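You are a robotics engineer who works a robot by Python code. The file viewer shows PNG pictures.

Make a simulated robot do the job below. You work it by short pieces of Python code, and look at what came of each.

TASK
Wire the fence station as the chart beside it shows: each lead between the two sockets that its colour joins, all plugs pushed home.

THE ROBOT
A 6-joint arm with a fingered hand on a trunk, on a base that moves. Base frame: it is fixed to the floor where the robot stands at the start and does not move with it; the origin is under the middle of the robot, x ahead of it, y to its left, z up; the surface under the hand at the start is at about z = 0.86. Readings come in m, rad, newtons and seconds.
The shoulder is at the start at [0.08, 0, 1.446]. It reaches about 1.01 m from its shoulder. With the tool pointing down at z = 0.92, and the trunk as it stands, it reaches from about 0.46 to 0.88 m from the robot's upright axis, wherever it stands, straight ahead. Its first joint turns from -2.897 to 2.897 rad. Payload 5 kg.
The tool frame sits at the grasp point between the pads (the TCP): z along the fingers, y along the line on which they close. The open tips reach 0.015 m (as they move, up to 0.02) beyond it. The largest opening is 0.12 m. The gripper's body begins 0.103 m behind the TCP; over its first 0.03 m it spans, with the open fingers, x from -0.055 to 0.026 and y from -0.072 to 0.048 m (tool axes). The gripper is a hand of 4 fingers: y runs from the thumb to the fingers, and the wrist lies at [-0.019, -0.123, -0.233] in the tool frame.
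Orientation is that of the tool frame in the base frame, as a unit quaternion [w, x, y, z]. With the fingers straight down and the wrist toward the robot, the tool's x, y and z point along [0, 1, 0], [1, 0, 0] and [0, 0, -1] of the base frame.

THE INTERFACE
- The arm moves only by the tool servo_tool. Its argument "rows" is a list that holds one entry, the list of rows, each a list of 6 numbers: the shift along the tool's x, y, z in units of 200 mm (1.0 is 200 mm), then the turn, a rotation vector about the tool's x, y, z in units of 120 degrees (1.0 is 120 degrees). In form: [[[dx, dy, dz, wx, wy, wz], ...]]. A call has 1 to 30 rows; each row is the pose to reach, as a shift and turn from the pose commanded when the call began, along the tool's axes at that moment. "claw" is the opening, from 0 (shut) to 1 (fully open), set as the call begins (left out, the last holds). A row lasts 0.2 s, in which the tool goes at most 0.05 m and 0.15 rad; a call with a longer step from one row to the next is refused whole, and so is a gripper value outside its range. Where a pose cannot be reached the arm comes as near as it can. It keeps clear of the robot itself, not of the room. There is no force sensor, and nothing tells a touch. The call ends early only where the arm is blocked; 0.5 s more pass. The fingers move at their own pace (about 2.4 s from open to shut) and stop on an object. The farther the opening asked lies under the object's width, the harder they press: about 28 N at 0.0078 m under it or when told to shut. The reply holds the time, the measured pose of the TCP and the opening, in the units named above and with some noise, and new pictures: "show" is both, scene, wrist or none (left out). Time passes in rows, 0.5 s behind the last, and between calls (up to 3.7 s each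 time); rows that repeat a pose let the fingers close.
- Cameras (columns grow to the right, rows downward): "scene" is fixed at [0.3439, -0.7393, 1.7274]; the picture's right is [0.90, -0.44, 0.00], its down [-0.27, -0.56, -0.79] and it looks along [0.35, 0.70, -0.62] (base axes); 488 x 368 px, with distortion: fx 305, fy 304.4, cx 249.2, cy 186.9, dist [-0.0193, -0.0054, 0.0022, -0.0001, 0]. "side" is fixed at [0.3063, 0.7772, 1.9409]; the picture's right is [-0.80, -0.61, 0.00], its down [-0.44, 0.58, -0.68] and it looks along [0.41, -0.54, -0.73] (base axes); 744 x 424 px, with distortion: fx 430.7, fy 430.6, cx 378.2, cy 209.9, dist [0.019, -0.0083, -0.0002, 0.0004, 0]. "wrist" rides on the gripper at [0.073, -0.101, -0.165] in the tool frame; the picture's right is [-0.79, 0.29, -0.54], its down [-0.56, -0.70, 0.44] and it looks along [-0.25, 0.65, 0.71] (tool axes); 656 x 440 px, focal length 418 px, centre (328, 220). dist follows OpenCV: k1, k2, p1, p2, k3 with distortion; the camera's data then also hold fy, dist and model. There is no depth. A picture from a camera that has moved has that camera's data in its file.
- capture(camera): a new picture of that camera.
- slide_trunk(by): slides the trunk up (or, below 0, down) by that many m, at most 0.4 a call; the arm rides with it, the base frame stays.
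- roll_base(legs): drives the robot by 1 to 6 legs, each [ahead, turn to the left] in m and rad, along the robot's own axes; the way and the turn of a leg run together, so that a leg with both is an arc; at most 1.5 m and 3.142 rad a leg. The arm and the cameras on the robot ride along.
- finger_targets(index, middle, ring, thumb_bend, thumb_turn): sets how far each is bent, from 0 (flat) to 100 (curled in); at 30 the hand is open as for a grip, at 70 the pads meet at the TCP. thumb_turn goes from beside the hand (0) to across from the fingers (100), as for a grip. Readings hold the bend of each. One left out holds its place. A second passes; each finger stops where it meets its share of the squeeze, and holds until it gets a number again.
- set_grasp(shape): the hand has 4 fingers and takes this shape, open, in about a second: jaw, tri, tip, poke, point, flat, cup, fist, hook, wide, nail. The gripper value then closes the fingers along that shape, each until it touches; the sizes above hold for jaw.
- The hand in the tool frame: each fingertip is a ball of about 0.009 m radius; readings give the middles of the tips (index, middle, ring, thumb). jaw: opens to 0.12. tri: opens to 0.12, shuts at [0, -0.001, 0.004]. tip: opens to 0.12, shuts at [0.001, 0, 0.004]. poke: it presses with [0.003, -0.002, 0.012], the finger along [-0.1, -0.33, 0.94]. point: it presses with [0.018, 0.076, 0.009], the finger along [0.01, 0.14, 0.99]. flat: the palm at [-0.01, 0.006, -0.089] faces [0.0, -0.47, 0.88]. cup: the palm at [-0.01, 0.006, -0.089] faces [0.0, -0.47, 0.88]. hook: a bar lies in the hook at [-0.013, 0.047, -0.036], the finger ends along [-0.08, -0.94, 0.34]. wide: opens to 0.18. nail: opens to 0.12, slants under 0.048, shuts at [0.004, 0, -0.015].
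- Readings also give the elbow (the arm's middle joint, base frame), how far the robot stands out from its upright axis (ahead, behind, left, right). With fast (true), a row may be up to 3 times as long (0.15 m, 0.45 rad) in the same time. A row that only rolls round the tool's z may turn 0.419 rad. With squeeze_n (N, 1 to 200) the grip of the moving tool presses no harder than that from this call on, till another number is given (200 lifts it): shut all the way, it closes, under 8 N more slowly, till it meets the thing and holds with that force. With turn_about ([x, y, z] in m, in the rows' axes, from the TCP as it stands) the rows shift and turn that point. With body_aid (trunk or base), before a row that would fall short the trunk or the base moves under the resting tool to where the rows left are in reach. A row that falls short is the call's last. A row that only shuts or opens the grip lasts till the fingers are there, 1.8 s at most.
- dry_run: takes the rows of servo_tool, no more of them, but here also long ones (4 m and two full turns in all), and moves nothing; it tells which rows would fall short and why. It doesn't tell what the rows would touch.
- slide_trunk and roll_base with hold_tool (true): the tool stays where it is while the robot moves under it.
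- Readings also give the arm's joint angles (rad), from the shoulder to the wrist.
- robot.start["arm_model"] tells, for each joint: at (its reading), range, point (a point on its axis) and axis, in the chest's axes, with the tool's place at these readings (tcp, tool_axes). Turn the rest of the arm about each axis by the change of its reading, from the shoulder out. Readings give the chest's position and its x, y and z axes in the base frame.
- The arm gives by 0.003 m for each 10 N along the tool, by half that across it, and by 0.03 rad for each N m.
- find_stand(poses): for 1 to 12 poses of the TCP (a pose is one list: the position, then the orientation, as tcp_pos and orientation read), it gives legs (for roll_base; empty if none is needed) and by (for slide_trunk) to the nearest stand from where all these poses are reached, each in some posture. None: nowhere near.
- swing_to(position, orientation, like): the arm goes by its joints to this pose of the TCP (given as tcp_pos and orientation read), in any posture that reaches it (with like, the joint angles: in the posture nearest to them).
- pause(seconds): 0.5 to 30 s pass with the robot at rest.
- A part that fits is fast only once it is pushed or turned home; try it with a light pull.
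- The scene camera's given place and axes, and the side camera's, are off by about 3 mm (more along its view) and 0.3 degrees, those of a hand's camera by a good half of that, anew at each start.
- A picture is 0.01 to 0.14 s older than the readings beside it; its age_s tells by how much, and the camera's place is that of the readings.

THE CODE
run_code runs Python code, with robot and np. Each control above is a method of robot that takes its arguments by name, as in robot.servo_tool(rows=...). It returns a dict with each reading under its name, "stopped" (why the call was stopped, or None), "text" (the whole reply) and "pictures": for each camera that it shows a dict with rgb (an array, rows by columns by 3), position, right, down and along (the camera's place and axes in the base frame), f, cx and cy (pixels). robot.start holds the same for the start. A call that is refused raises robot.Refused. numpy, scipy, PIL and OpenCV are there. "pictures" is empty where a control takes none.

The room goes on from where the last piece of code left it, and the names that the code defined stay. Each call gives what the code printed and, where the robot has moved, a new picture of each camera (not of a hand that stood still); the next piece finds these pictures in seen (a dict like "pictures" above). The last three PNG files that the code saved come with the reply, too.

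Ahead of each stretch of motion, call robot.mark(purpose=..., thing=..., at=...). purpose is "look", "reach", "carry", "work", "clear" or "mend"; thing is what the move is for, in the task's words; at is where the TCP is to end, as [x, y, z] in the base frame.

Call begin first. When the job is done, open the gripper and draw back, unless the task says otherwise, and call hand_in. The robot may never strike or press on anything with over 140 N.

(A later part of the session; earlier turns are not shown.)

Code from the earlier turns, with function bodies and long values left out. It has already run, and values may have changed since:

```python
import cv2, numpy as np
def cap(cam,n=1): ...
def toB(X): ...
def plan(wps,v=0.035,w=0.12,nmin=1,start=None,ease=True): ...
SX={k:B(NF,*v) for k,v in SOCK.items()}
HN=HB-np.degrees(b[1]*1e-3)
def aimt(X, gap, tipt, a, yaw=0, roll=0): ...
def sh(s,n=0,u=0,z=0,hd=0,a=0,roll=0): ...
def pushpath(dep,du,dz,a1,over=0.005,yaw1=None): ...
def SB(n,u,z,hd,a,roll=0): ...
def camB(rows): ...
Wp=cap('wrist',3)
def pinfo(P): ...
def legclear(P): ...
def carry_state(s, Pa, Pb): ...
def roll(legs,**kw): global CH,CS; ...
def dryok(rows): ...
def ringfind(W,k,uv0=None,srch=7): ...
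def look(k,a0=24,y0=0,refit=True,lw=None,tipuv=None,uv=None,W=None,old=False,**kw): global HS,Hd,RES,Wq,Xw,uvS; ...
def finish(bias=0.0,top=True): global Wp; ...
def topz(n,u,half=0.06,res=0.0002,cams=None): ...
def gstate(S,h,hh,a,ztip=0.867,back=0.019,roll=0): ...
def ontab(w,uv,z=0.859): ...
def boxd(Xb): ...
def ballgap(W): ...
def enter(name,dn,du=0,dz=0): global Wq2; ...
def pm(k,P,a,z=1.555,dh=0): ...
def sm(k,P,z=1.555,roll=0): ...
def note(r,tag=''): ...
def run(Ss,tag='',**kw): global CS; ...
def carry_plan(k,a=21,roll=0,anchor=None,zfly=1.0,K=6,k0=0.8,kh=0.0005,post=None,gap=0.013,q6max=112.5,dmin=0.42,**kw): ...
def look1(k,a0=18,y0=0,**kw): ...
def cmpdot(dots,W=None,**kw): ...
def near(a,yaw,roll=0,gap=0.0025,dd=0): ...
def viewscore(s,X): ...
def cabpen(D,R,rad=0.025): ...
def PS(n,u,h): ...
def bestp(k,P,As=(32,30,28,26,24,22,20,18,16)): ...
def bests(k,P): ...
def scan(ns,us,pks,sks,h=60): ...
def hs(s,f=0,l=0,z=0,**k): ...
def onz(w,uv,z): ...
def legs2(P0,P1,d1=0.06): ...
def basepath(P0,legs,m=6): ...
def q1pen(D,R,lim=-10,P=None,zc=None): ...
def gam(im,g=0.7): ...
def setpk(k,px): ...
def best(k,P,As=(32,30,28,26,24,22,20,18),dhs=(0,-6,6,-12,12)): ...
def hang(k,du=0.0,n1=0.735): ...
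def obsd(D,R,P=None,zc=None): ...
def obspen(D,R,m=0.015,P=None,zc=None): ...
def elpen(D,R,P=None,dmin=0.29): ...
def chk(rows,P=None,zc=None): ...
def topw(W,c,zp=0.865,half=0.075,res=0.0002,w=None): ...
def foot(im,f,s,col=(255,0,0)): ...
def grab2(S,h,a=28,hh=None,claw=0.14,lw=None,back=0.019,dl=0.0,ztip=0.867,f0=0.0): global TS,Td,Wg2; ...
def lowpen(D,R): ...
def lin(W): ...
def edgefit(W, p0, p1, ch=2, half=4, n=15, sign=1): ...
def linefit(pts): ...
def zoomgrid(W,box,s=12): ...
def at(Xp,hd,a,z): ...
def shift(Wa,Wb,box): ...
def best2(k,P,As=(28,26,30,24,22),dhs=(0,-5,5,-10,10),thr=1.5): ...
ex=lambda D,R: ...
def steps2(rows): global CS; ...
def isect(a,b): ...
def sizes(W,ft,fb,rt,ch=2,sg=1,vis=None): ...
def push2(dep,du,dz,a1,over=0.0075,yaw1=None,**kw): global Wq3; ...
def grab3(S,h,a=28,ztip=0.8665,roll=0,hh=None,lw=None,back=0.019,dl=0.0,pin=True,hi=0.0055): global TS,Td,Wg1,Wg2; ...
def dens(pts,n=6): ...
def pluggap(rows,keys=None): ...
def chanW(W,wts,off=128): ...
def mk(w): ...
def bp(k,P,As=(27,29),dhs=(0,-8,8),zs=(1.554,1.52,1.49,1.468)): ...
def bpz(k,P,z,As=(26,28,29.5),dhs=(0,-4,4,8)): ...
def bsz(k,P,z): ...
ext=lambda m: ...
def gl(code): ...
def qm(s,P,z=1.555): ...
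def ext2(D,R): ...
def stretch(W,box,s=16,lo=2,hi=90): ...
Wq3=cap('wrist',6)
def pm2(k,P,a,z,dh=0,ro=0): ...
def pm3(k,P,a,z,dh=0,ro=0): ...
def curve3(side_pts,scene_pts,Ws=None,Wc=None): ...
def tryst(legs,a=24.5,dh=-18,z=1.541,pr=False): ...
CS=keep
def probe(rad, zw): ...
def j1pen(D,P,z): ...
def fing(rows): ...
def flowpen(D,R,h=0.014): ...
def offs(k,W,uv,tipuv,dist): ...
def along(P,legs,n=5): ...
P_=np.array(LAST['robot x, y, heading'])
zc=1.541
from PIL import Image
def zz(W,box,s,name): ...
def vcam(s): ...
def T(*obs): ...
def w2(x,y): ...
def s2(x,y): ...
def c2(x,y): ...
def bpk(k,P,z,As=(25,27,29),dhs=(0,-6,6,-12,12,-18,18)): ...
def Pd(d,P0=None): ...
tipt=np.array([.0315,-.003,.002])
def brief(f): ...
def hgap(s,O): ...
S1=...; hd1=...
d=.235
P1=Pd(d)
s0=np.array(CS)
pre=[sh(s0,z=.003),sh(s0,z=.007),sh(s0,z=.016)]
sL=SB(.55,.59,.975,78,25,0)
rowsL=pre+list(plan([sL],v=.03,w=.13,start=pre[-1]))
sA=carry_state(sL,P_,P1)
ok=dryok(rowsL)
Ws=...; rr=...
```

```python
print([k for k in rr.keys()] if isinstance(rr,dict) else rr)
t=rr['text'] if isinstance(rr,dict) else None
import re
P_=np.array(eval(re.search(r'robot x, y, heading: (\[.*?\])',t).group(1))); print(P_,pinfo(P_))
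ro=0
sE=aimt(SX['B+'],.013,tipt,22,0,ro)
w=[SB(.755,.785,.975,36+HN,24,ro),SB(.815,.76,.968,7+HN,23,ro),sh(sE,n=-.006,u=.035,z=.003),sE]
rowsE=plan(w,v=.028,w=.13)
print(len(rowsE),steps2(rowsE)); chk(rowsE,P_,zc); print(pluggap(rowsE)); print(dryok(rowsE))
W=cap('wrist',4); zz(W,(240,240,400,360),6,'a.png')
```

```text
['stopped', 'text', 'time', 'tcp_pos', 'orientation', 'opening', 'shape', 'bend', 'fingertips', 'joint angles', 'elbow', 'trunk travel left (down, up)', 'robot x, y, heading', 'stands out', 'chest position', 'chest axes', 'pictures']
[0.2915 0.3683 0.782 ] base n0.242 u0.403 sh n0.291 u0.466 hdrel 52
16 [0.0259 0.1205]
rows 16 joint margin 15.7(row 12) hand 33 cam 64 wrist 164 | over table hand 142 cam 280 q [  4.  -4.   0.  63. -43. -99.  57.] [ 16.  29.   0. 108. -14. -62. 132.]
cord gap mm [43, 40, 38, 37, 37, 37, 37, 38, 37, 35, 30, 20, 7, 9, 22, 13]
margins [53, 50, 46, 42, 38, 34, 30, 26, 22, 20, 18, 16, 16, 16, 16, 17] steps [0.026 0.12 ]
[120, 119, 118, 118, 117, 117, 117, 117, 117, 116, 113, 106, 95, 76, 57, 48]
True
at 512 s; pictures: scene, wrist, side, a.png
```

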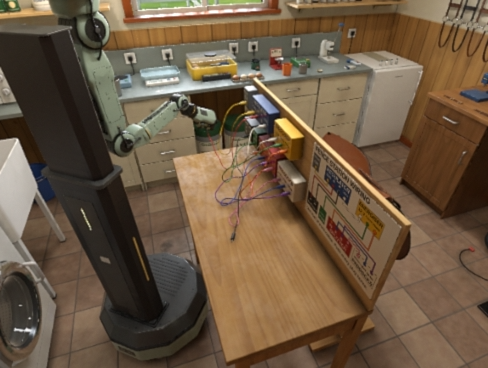

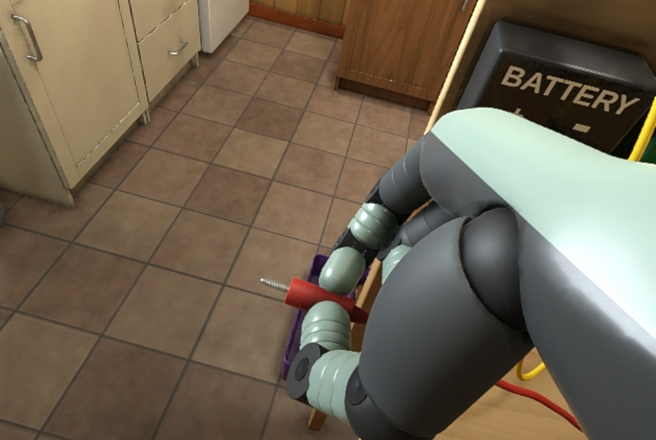

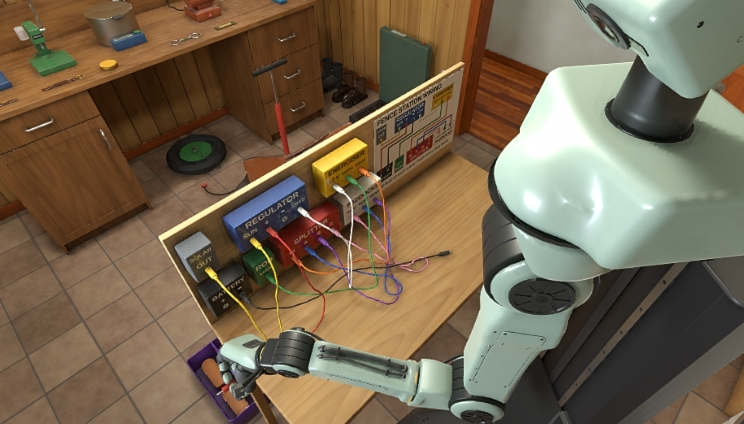

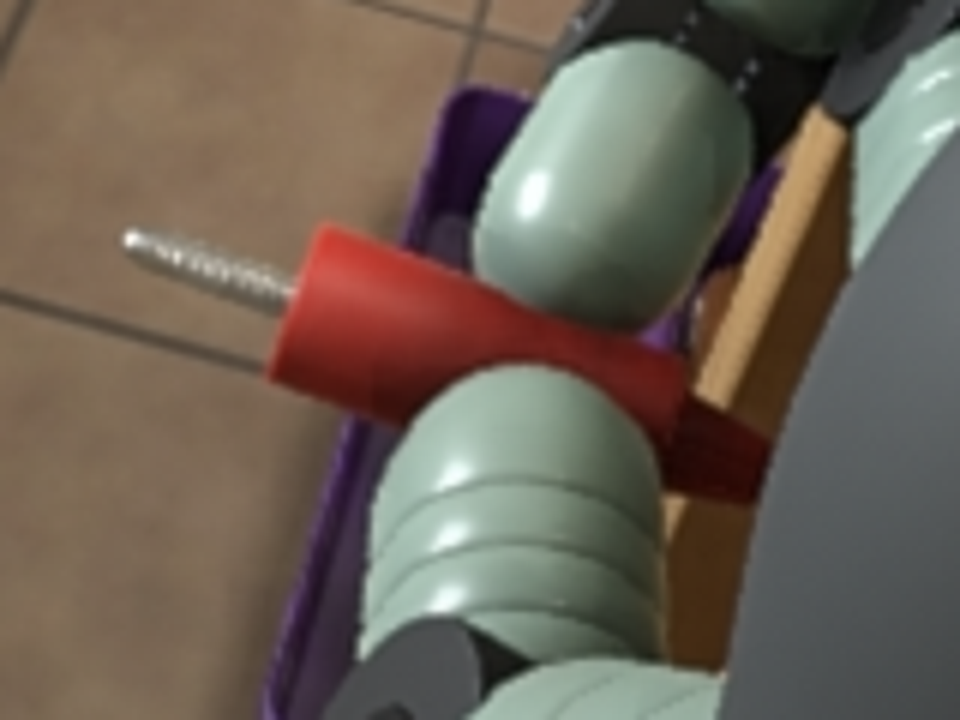

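```python
robot.mark(purpose='carry',thing='red lead, second plug',at=[float(x) for x in sE[:3]])
r=run(rowsE,'carry',claw=0,squeeze_n=25)
look1('B+',21,0,dot=0,stip=.5)
Wl=cap('wrist',8)
im=zoomgrid(Wl,(222,250,330,320),11)
if im is not None: (im if isinstance(im,Image.Image) else Image.fromarray(im)).save('a.png')
```

```text
carry t 515.5 stop None tcpB [0.8417 0.668  0.96  ] open 0.0031 q [ 16.  25.   0.  67. -42. -98. 129.] chest [0.2414 0.4029 1.5406]
   errB mm [-2.6 -1.9  0.9] deg [ 0.05 -0.3   0.2 ] tips [[5.9, 10.2, -13.1], [3.2, -14.2, -15.6]]
hand: x [ 4.11  1.3   1.84 19.66 -3.54] dot 0.000 tip [34.3 -3.6  3. ] dist 197.2 e 1.22 tipuv [258.4 282.8]
ring [239.8 275.8] 38.7
sock in tool [42.5 -2.4  8.8] dist 201.3 vs map [-2.   0.4 -0.7] act-cmd [-1.7  0.8  1.4]
socket-tip [ 9.8 -1.2 -2.2]
plug in world: left 3.8 up 2.5
at 516 s; pictures: scene, wrist, side, q.png, t.png, a.png
```

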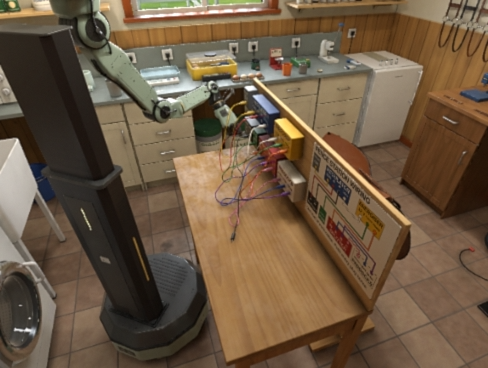

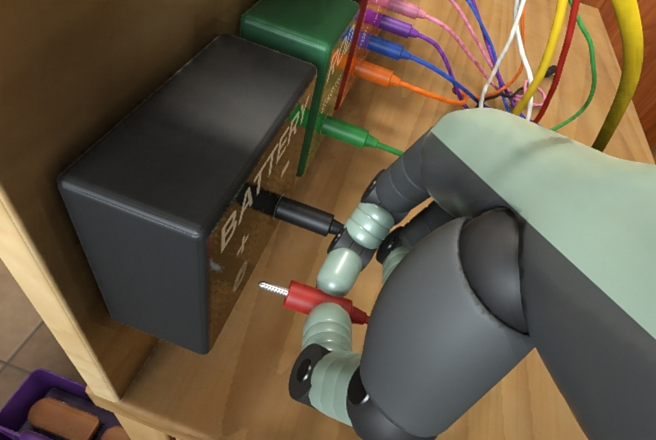

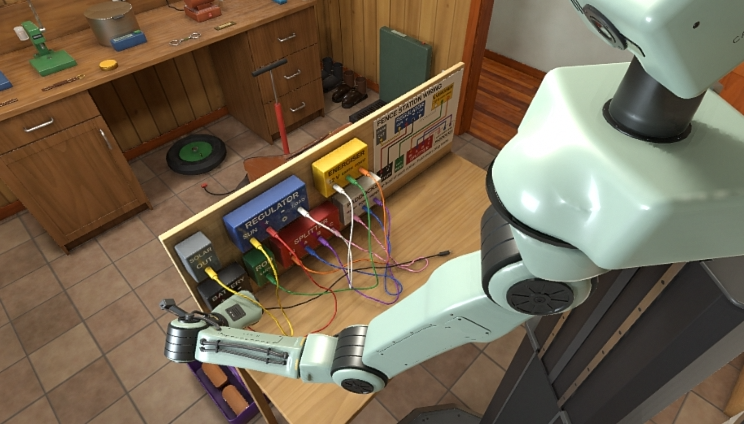

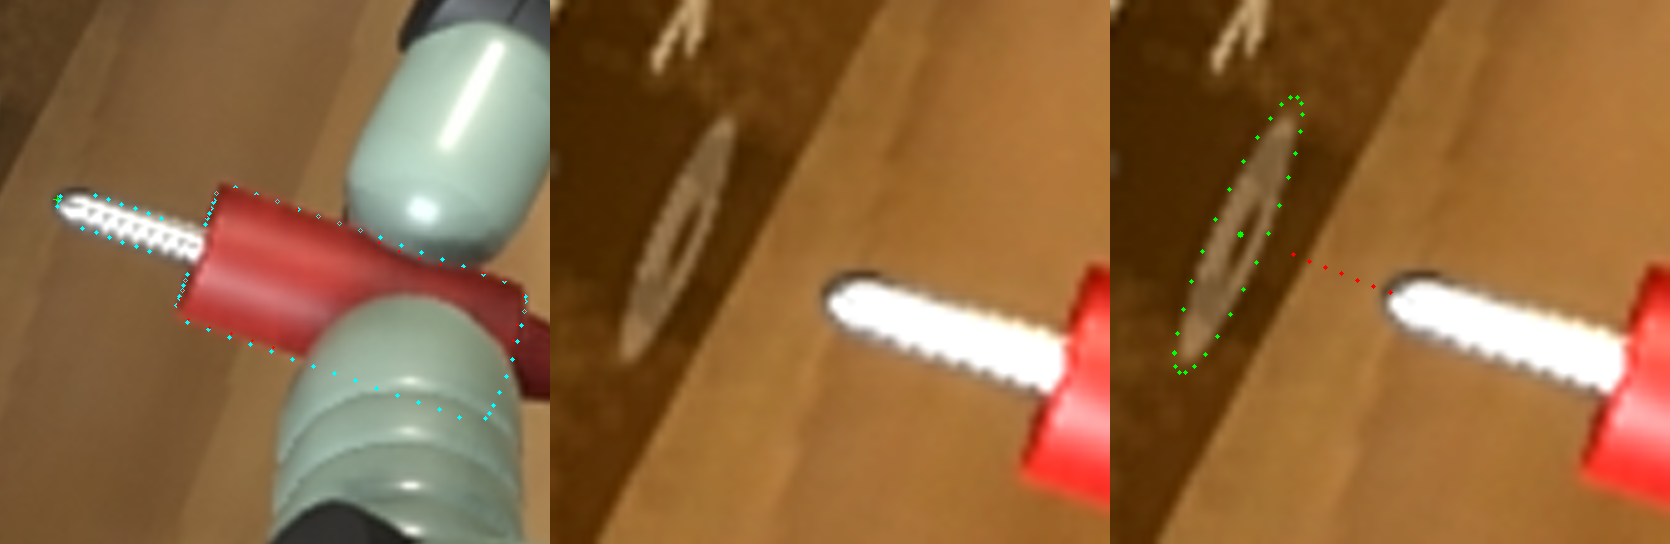

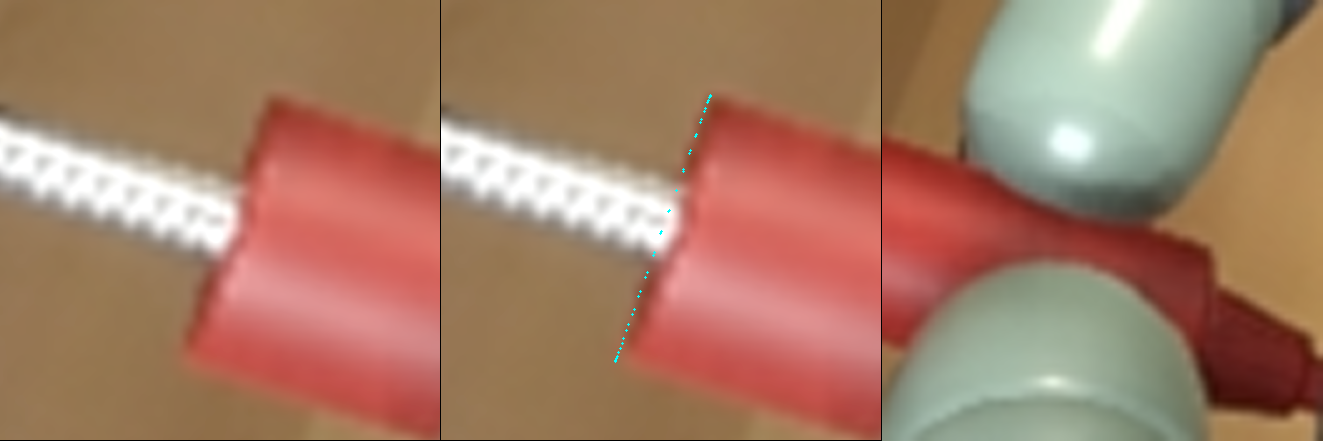

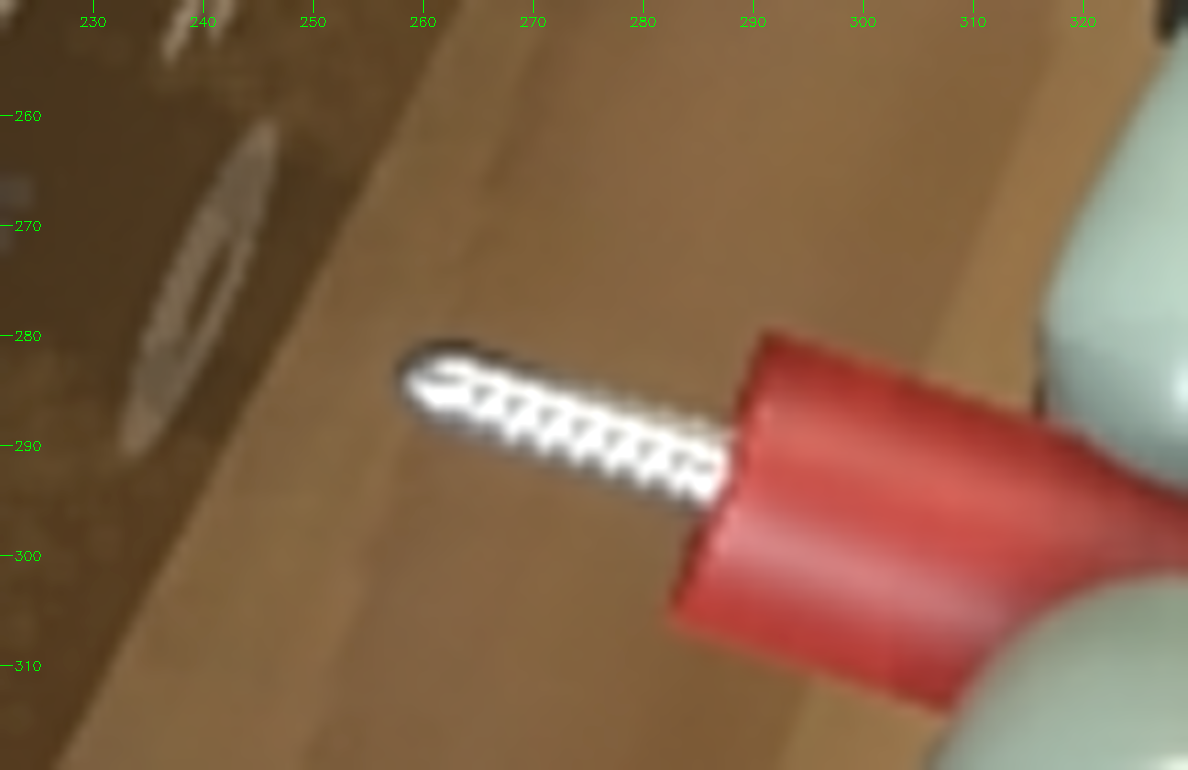

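```python
cmpdot([-.06,-.03,0,.03],W=Wl)
Image.open('t.png').save('b.png')
look1('B+',19,-4,dot=-.025,stip=.5,uv=(239.6,275.9),W=Wl,tipuv=(257.8,283.5))
Image.open('b.png').save('b.png')
```

```text
hand: x [ 3.92  1.39  1.98 16.79 -5.28] dot -0.059 tip [34.5 -4.5  1.6] dist 195.5 e 1.30 tipuv [258.3 283. ]
     tip resid 0.58
hand: x [ 4.01  1.34  1.91 18.27 -4.48] dot -0.030 tip [34.4 -4.1  2.3] dist 196.3 e 1.25 tipuv [258.3 282.9]
     tip resid 0.42
hand: x [ 4.1   1.29  1.82 19.7  -3.6 ] dot 0.000 tip [34.3 -3.7  3. ] dist 197.2 e 1.22 tipuv [258.4 282.9]
     tip resid 0.27
hand: x [ 3.98  1.28  1.79 21.21 -2.73] dot 0.030 tip [33.9 -3.2  3.7] dist 198.1 e 1.23 tipuv [258.4 282.8]
     tip resid 0.67
hand: x [ 4.02  1.28  1.79 18.52 -4.35] dot -0.025 tip [34.4 -4.1  2.3] dist 196.4 e 1.25 tipuv [257.8 283.5]
sock in tool [42.6 -2.5  8.8] dist 201.2 vs map [-2.   0.5 -0.7] act-cmd [-1.7  0.8  1.3]
socket-tip [10.  -1.6 -2.9]
plug in world: left 4.6 up 3.6
at 516 s; pictures: q.png, t.png, b.png
```

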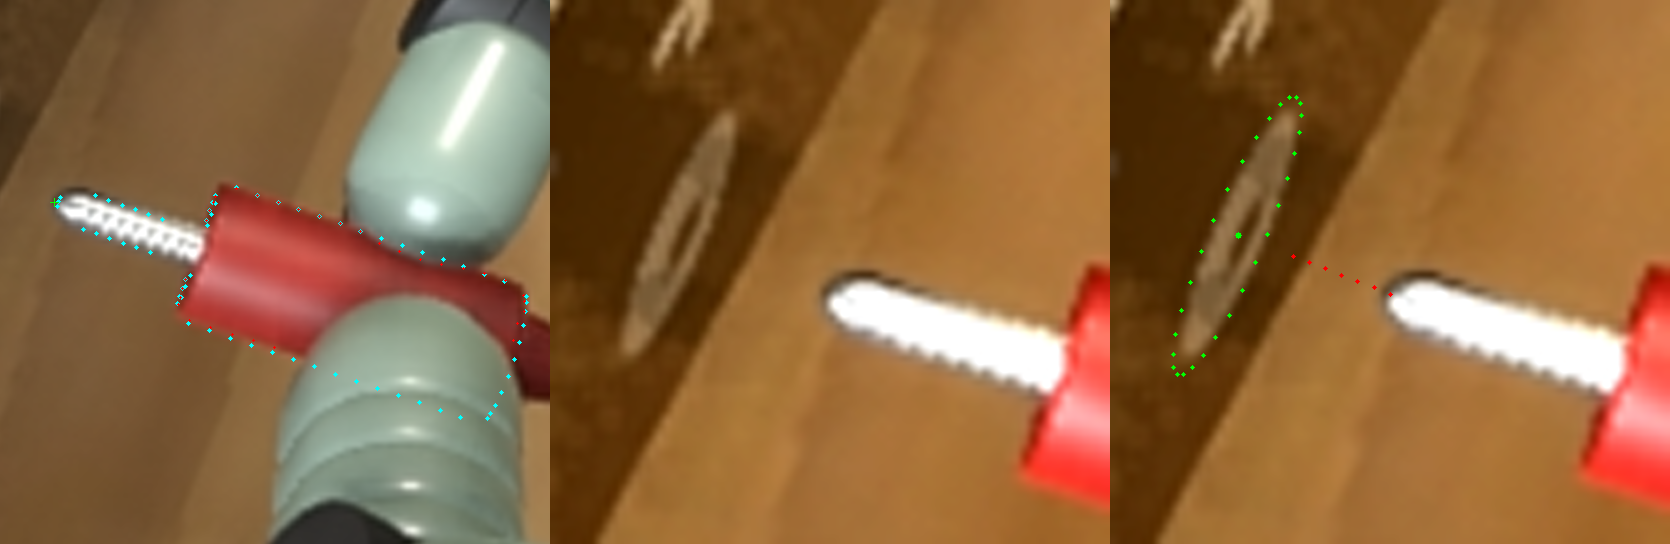

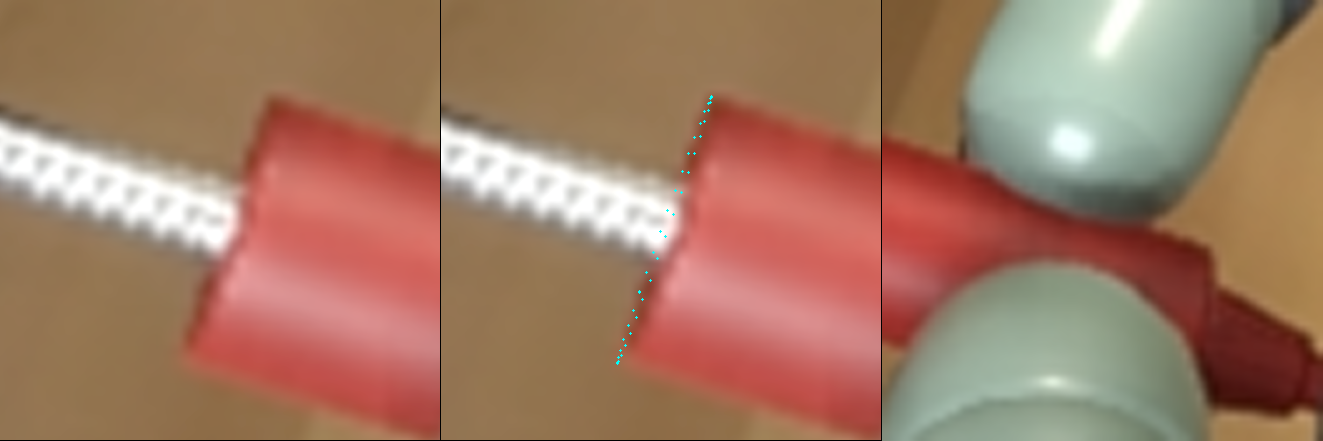

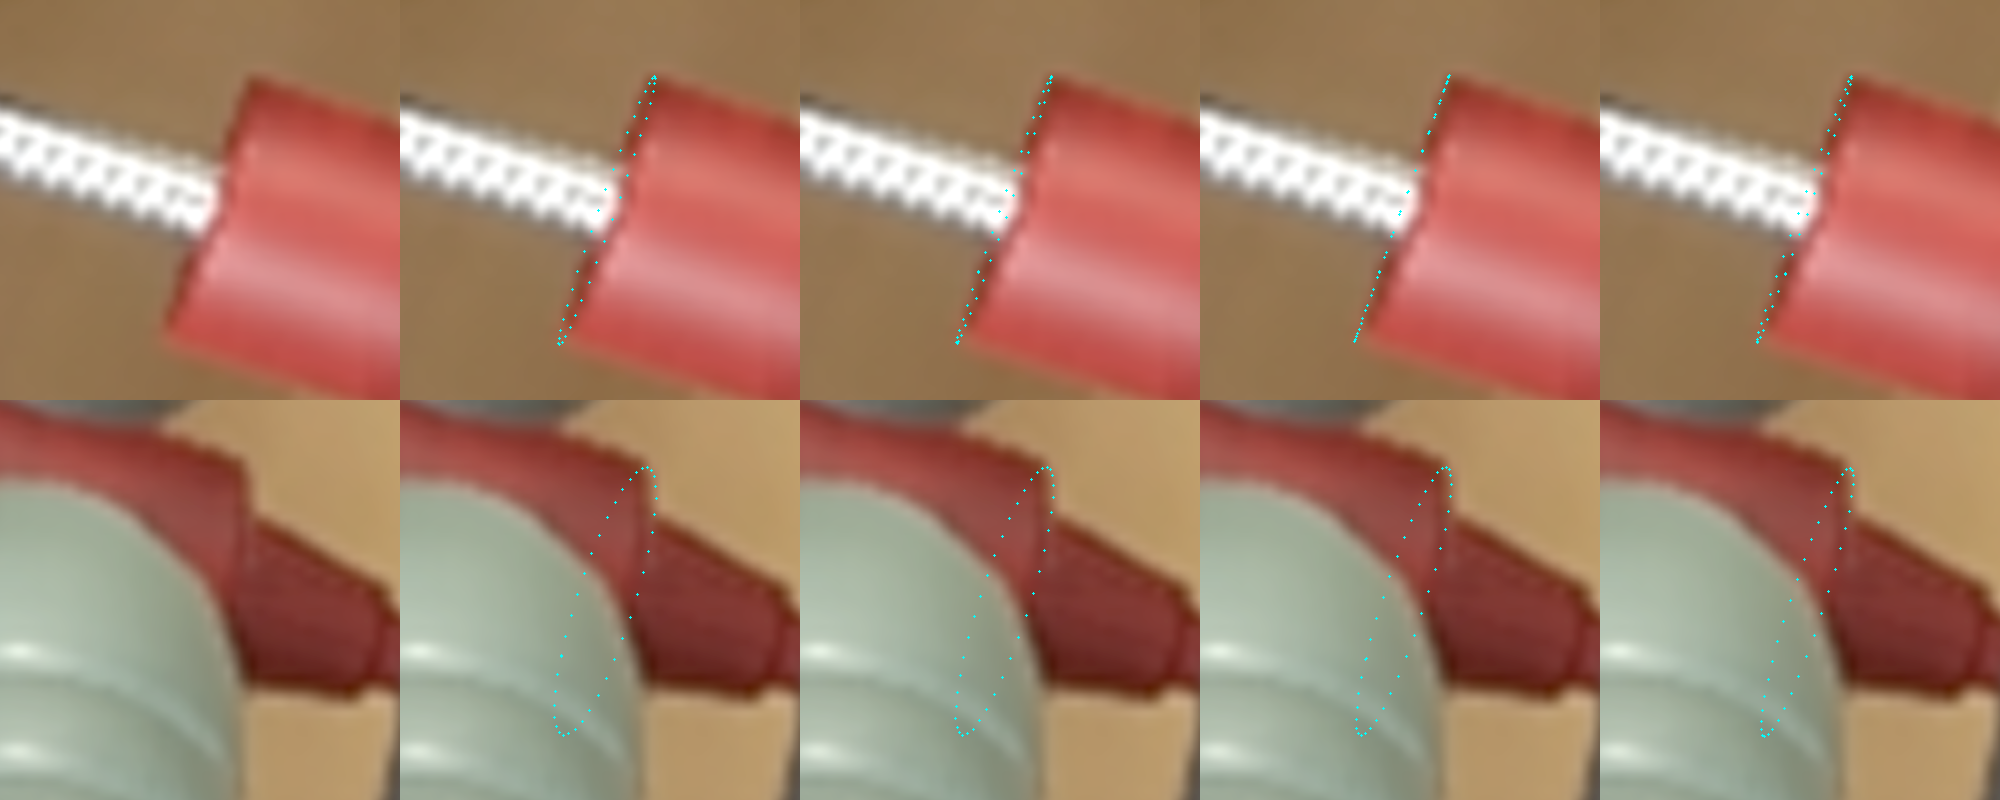

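```python
look1('B+',18,-4,dot=-.04,stip=.5,uv=(239.6,275.9),W=Wl,tipuv=(257.8,283.5))
near(19,-4.5,0,gap=.0025,dd=.0009)
cap('wrist');Wl=cap('wrist',8)
im=zoomgrid(Wl,(238,255,330,320),13)
if im is not None: (im if isinstance(im,Image.Image) else Image.fromarray(im)).save('a.png')
import os
for f in ('q.png','t.png'):
    if os.path.exists(f): os.remove(f)
```

```text
hand: x [ 3.97  1.31  1.83 17.78 -4.75] dot -0.039 tip [34.5 -4.3  2. ] dist 195.9 e 1.28 tipuv [257.8 283.5]
sock in tool [42.6 -2.5  8.8] dist 201.2 vs map [-2.   0.5 -0.7] act-cmd [-1.7  0.8  1.3]
socket-tip [10.1 -1.8 -3.2]
plug in world: left 5.0 up 4.3
rows 4 joint margin 14.3(row 3) hand 26 cam 55 wrist 145 | over table hand 143 cam 279 q [  16.   27.    0.   59.  -42. -101.  130.] [ 17.  31.   0.  65. -40. -99. 132.]
near t 516.8 stop None tcpB [0.8485 0.6702 0.9608] open 0.0031 q [  17.   30.    0.   60.  -40. -101.  132.] chest [0.2418 0.403  1.5406]
   errB mm [-2.5 -1.1  2.4] deg [-0.07 -0.1  -0.06] tips [[5.9, 10.2, -13.1], [3.2, -14.2, -15.6]]
at 517 s; pictures: scene, wrist, side, a.png
```

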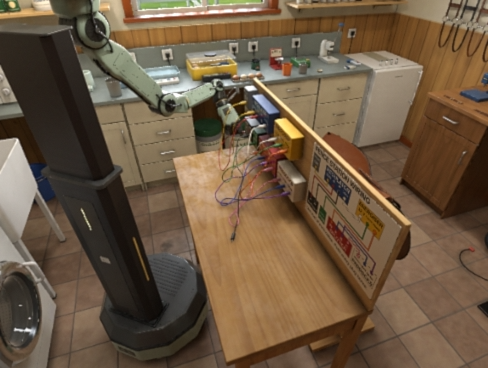

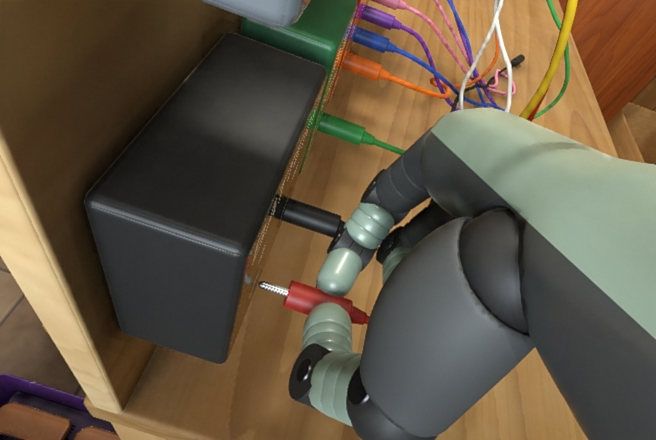

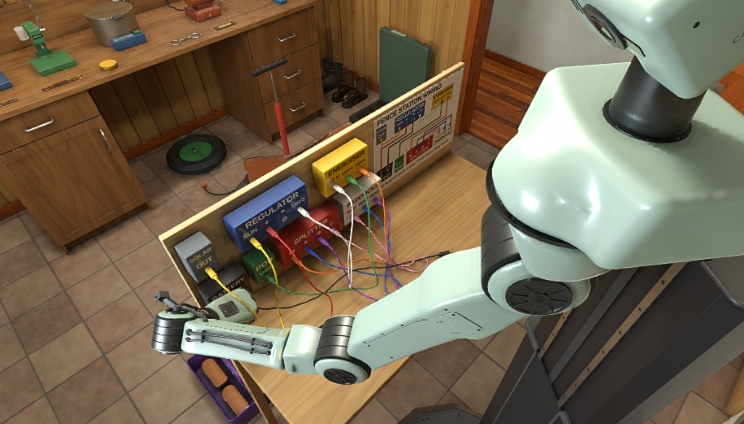

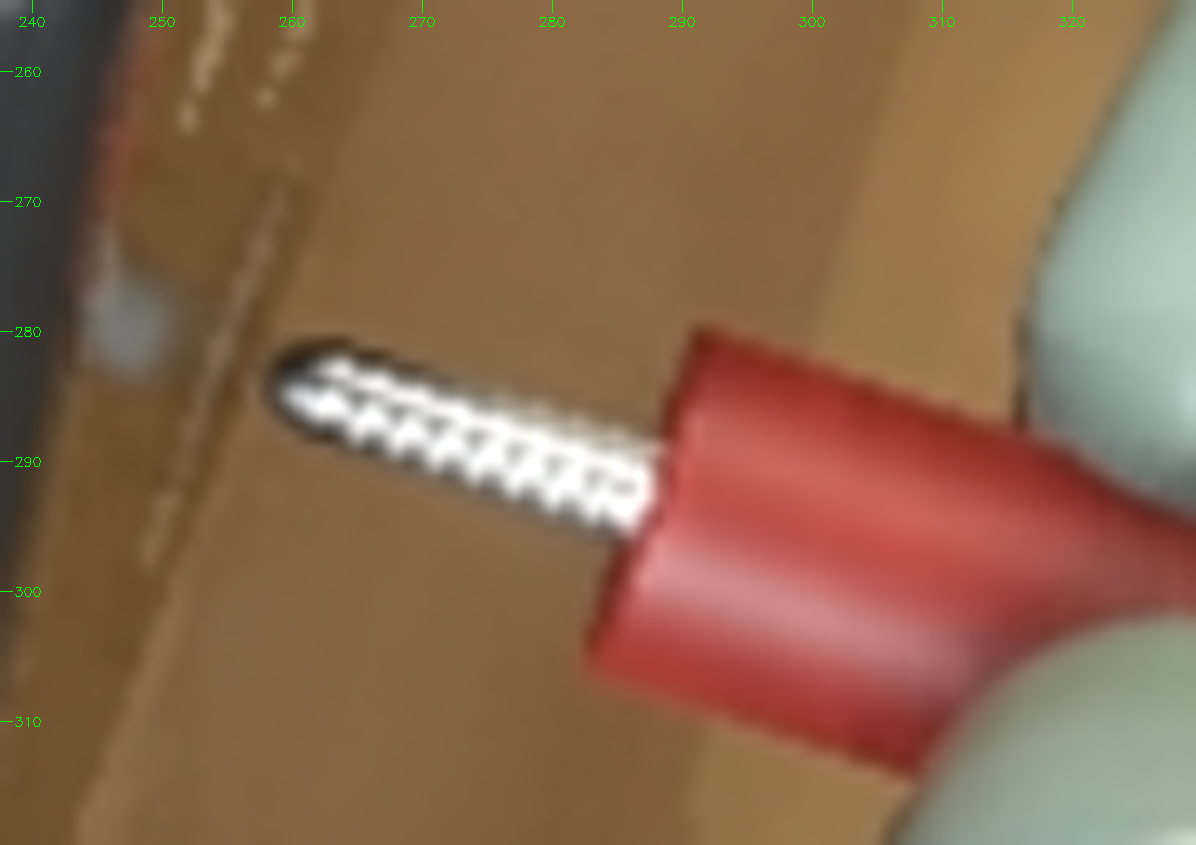

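```python
look1('B+',18,-4,dot=-.04,stip=.5,uv=(254.3,282.7),W=Wl,tipuv=(257.7,283.5))
offs('B+',Wl,(254.3,282.7),(257.7,283.5),197)
for f in ('q.png','t.png'):
    if os.path.exists(f): os.remove(f)
```

```text
hand: x [ 3.92  1.27  1.8  17.75 -4.67] dot -0.039 tip [34.4 -4.3  1.9] dist 195.9 e 1.31 tipuv [257.7 283.5]
sock in tool [36.  -4.3  3.7] dist 197.1 vs map [-2.5  0.8 -0.7] act-cmd [-1.8  0.9  1.6]
socket-tip [ 2.  -0.2 -1.1]
plug in world: left 0.1 up 1.4
sock in tool [36.  -4.3  3.7] dist 197.1 vs map [-2.5  0.8 -0.7] act-cmd [-1.8  0.9  1.6]
socket-tip [ 1.6  0.1 -0.1]
at 517 s; pictures: none, as the robot has not moved
```

```python
enter('red lead, second plug',.0047,du=0,dz=-.0003)
Wl=cap('wrist',8)
im=zoomgrid(Wl,(238,255,330,320),13)
if im is not None: (im if isinstance(im,Image.Image) else Image.fromarray(im)).save('a.png')
```

```text
enter t 518.5 stop None tcpB [0.8544 0.6689 0.9584] open 0.003 q [  17.   31.    0.   58.  -40. -100.  132.] chest [0.2412 0.403  1.5406]
   errB mm [-1.3 -2.3  0.3] deg [ 0.03 -0.09  0.07] tips [[5.9, 10.2, -13.1], [2.0, -15.6, -16.3]]
act-cmd [-0.3  0.2  1. ]
at 518 s; pictures: scene, wrist, side, q.png, a.png
```

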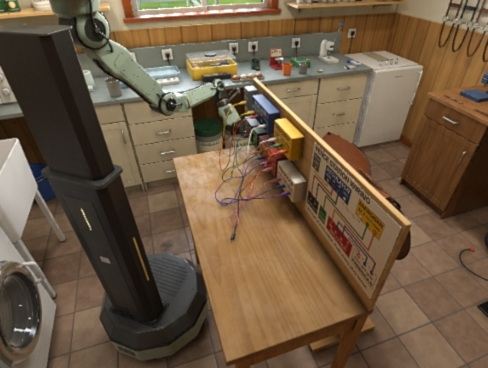

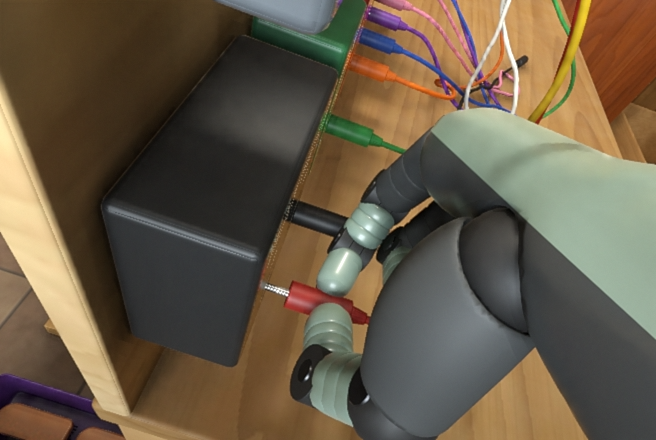

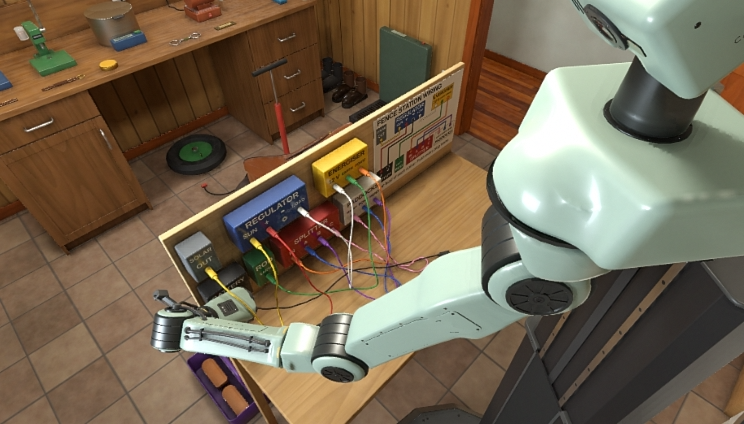

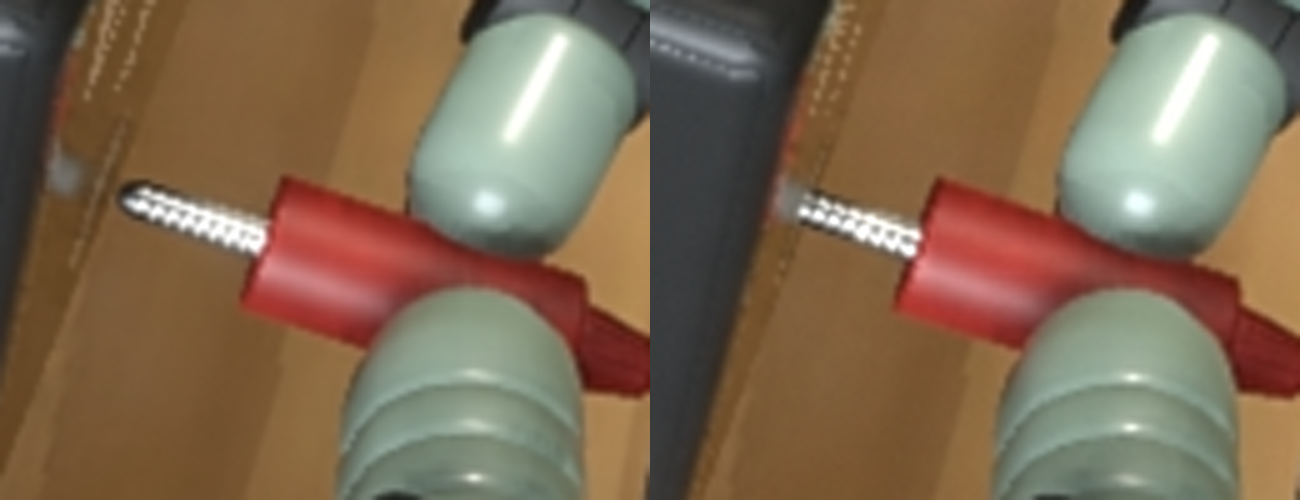

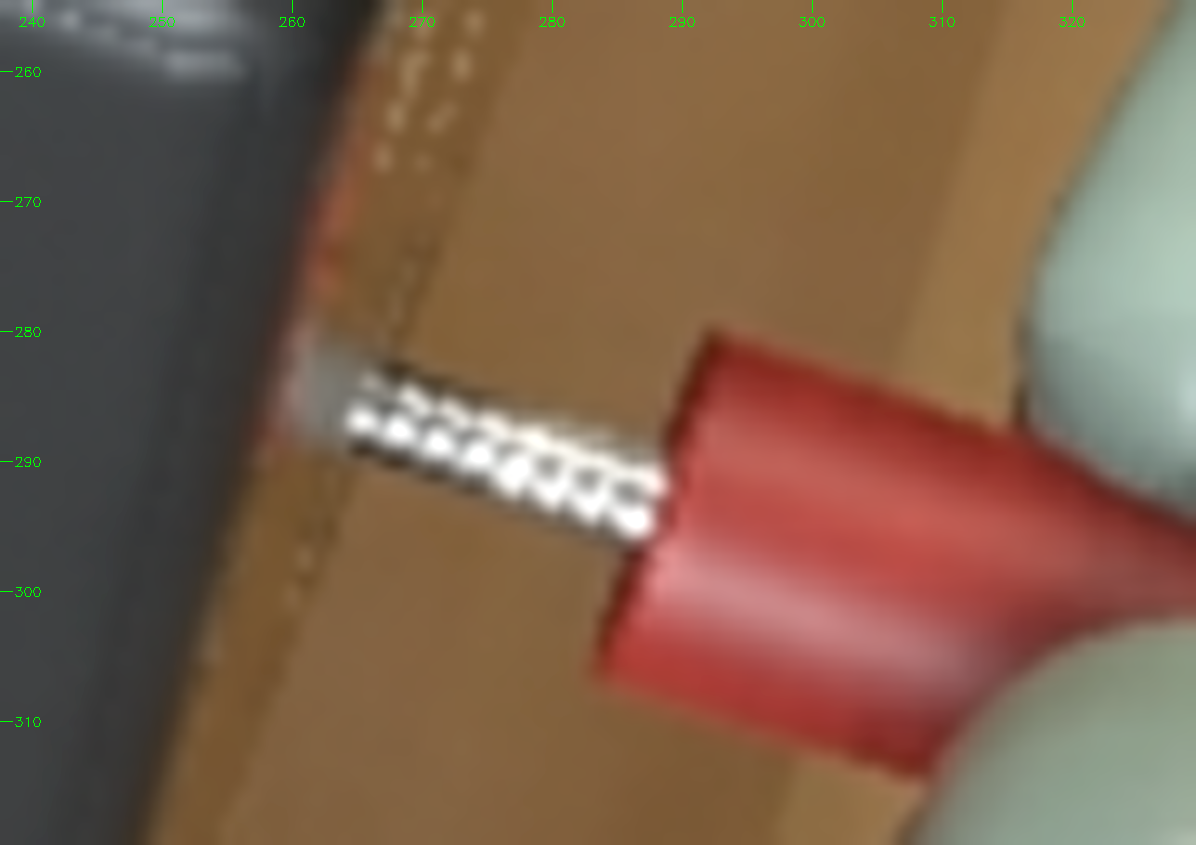

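```python
rows=pushpath(.002,0,0,23.5,over=.0115); chk(rows,P_,zc); camB(rows)
push2(.002,0,0,23.5,over=.0115,claw=0,squeeze_n=29)
im=zoomgrid(Wq3,(270,255,362,325),13)
if im is not None: (im if isinstance(im,Image.Image) else Image.fromarray(im)).save('a.png')
```

```text
rows 6 joint margin 15.4(row 0) hand 0 cam 55 wrist 137 | over table hand 140 cam 279 q [  17.   32.    0.   53.  -42. -100.  133.] [ 18.  33.   0.  57. -40. -95. 136.]
cord gap mm [15, 15, 15, 16, 17, 19]
margins [15, 16, 17, 18, 19, 20] steps [0.005 0.022]
cam n max 0.889 at [0.8895 0.7706 1.1385]
rows 6 joint margin 15.4(row 0) hand 0 cam 55 wrist 137 | over table hand 140 cam 279 q [  17.   32.    0.   53.  -42. -100.  133.] [ 18.  33.   0.  57. -40. -95. 136.]
cam n max 0.889 at [0.8895 0.7706 1.1385]
push t 519.9 stop None tcpB [0.8704 0.67   0.9601] open 0.002 q [ 17.  32.   0.  55. -42. -96. 136.] chest [0.2384 0.4049 1.5412]
   errB mm [-9.2 -1.1  1.8] deg [-0.09  0.06  0.08] tips [[5.2, 9.9, -12.6], [-1.6, -13.1, -17.5]]
at 520 s; pictures: scene, wrist, side, q.png, a.png
```

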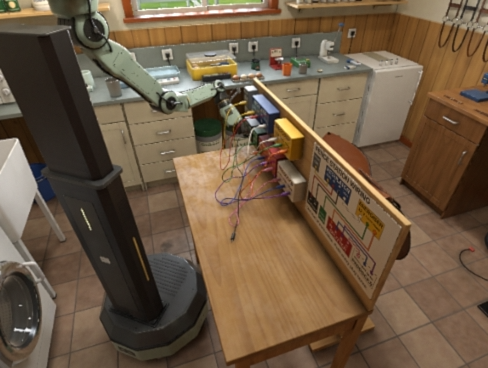

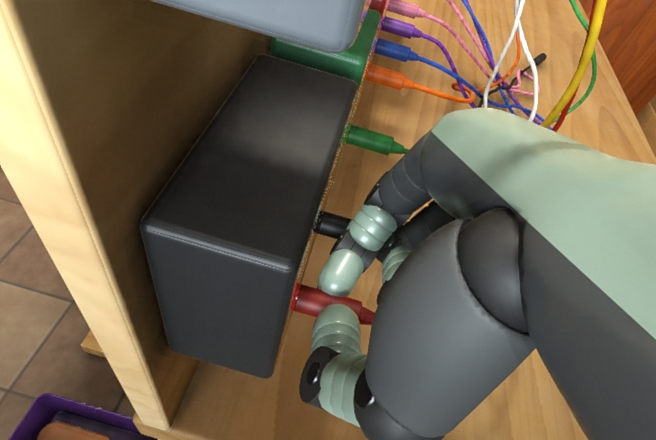

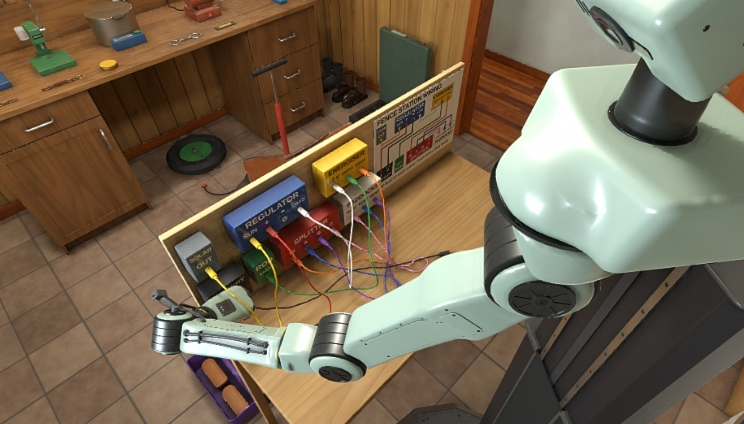

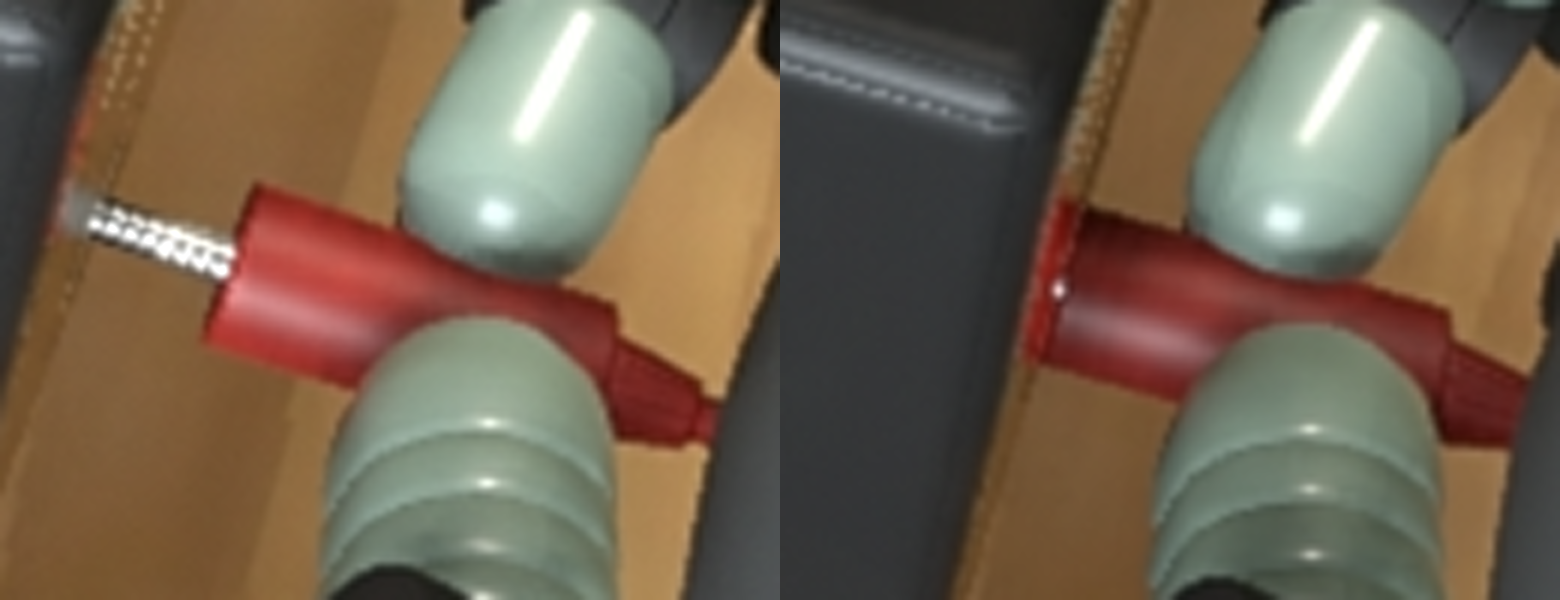

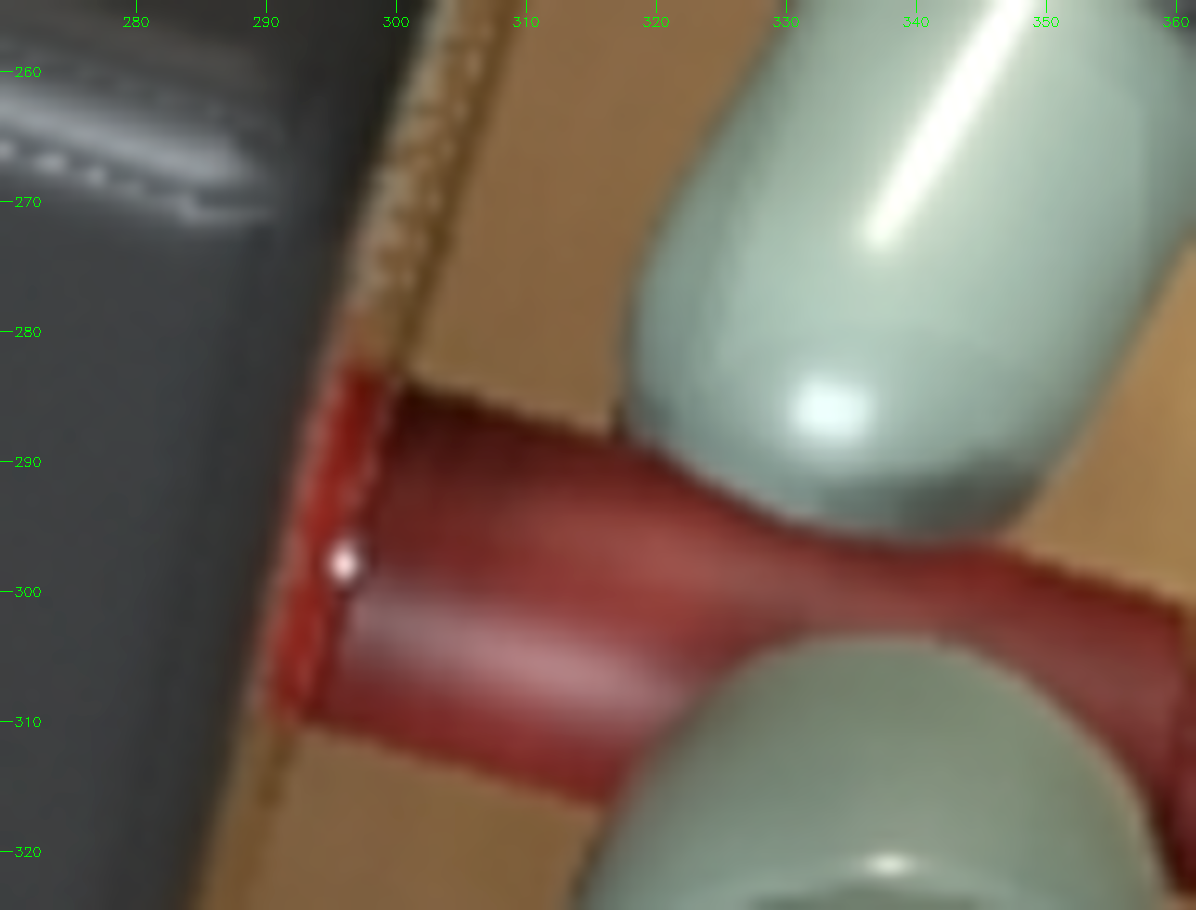

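```python
finish(-.0004,top=False)
im=zoomgrid(Wp,(265,255,357,325),13)
if im is not None: (im if isinstance(im,Image.Image) else Image.fromarray(im)).save('a.png')
```

```text
pull t 521.2 stop None tcpB [0.8661 0.6696 0.9612] open 0.0033 q [ 17.  31.   0.  58. -42. -97. 136.] chest [0.243  0.4026 1.5417]
   errB mm [-0.2 -1.6  2.9] deg [ 0.03 -0.18  0.09] tips [[5.2, 9.9, -12.6], [1.9, -15.4, -16.5]]
at 521 s; pictures: scene, wrist, side, q.png, a.png
```

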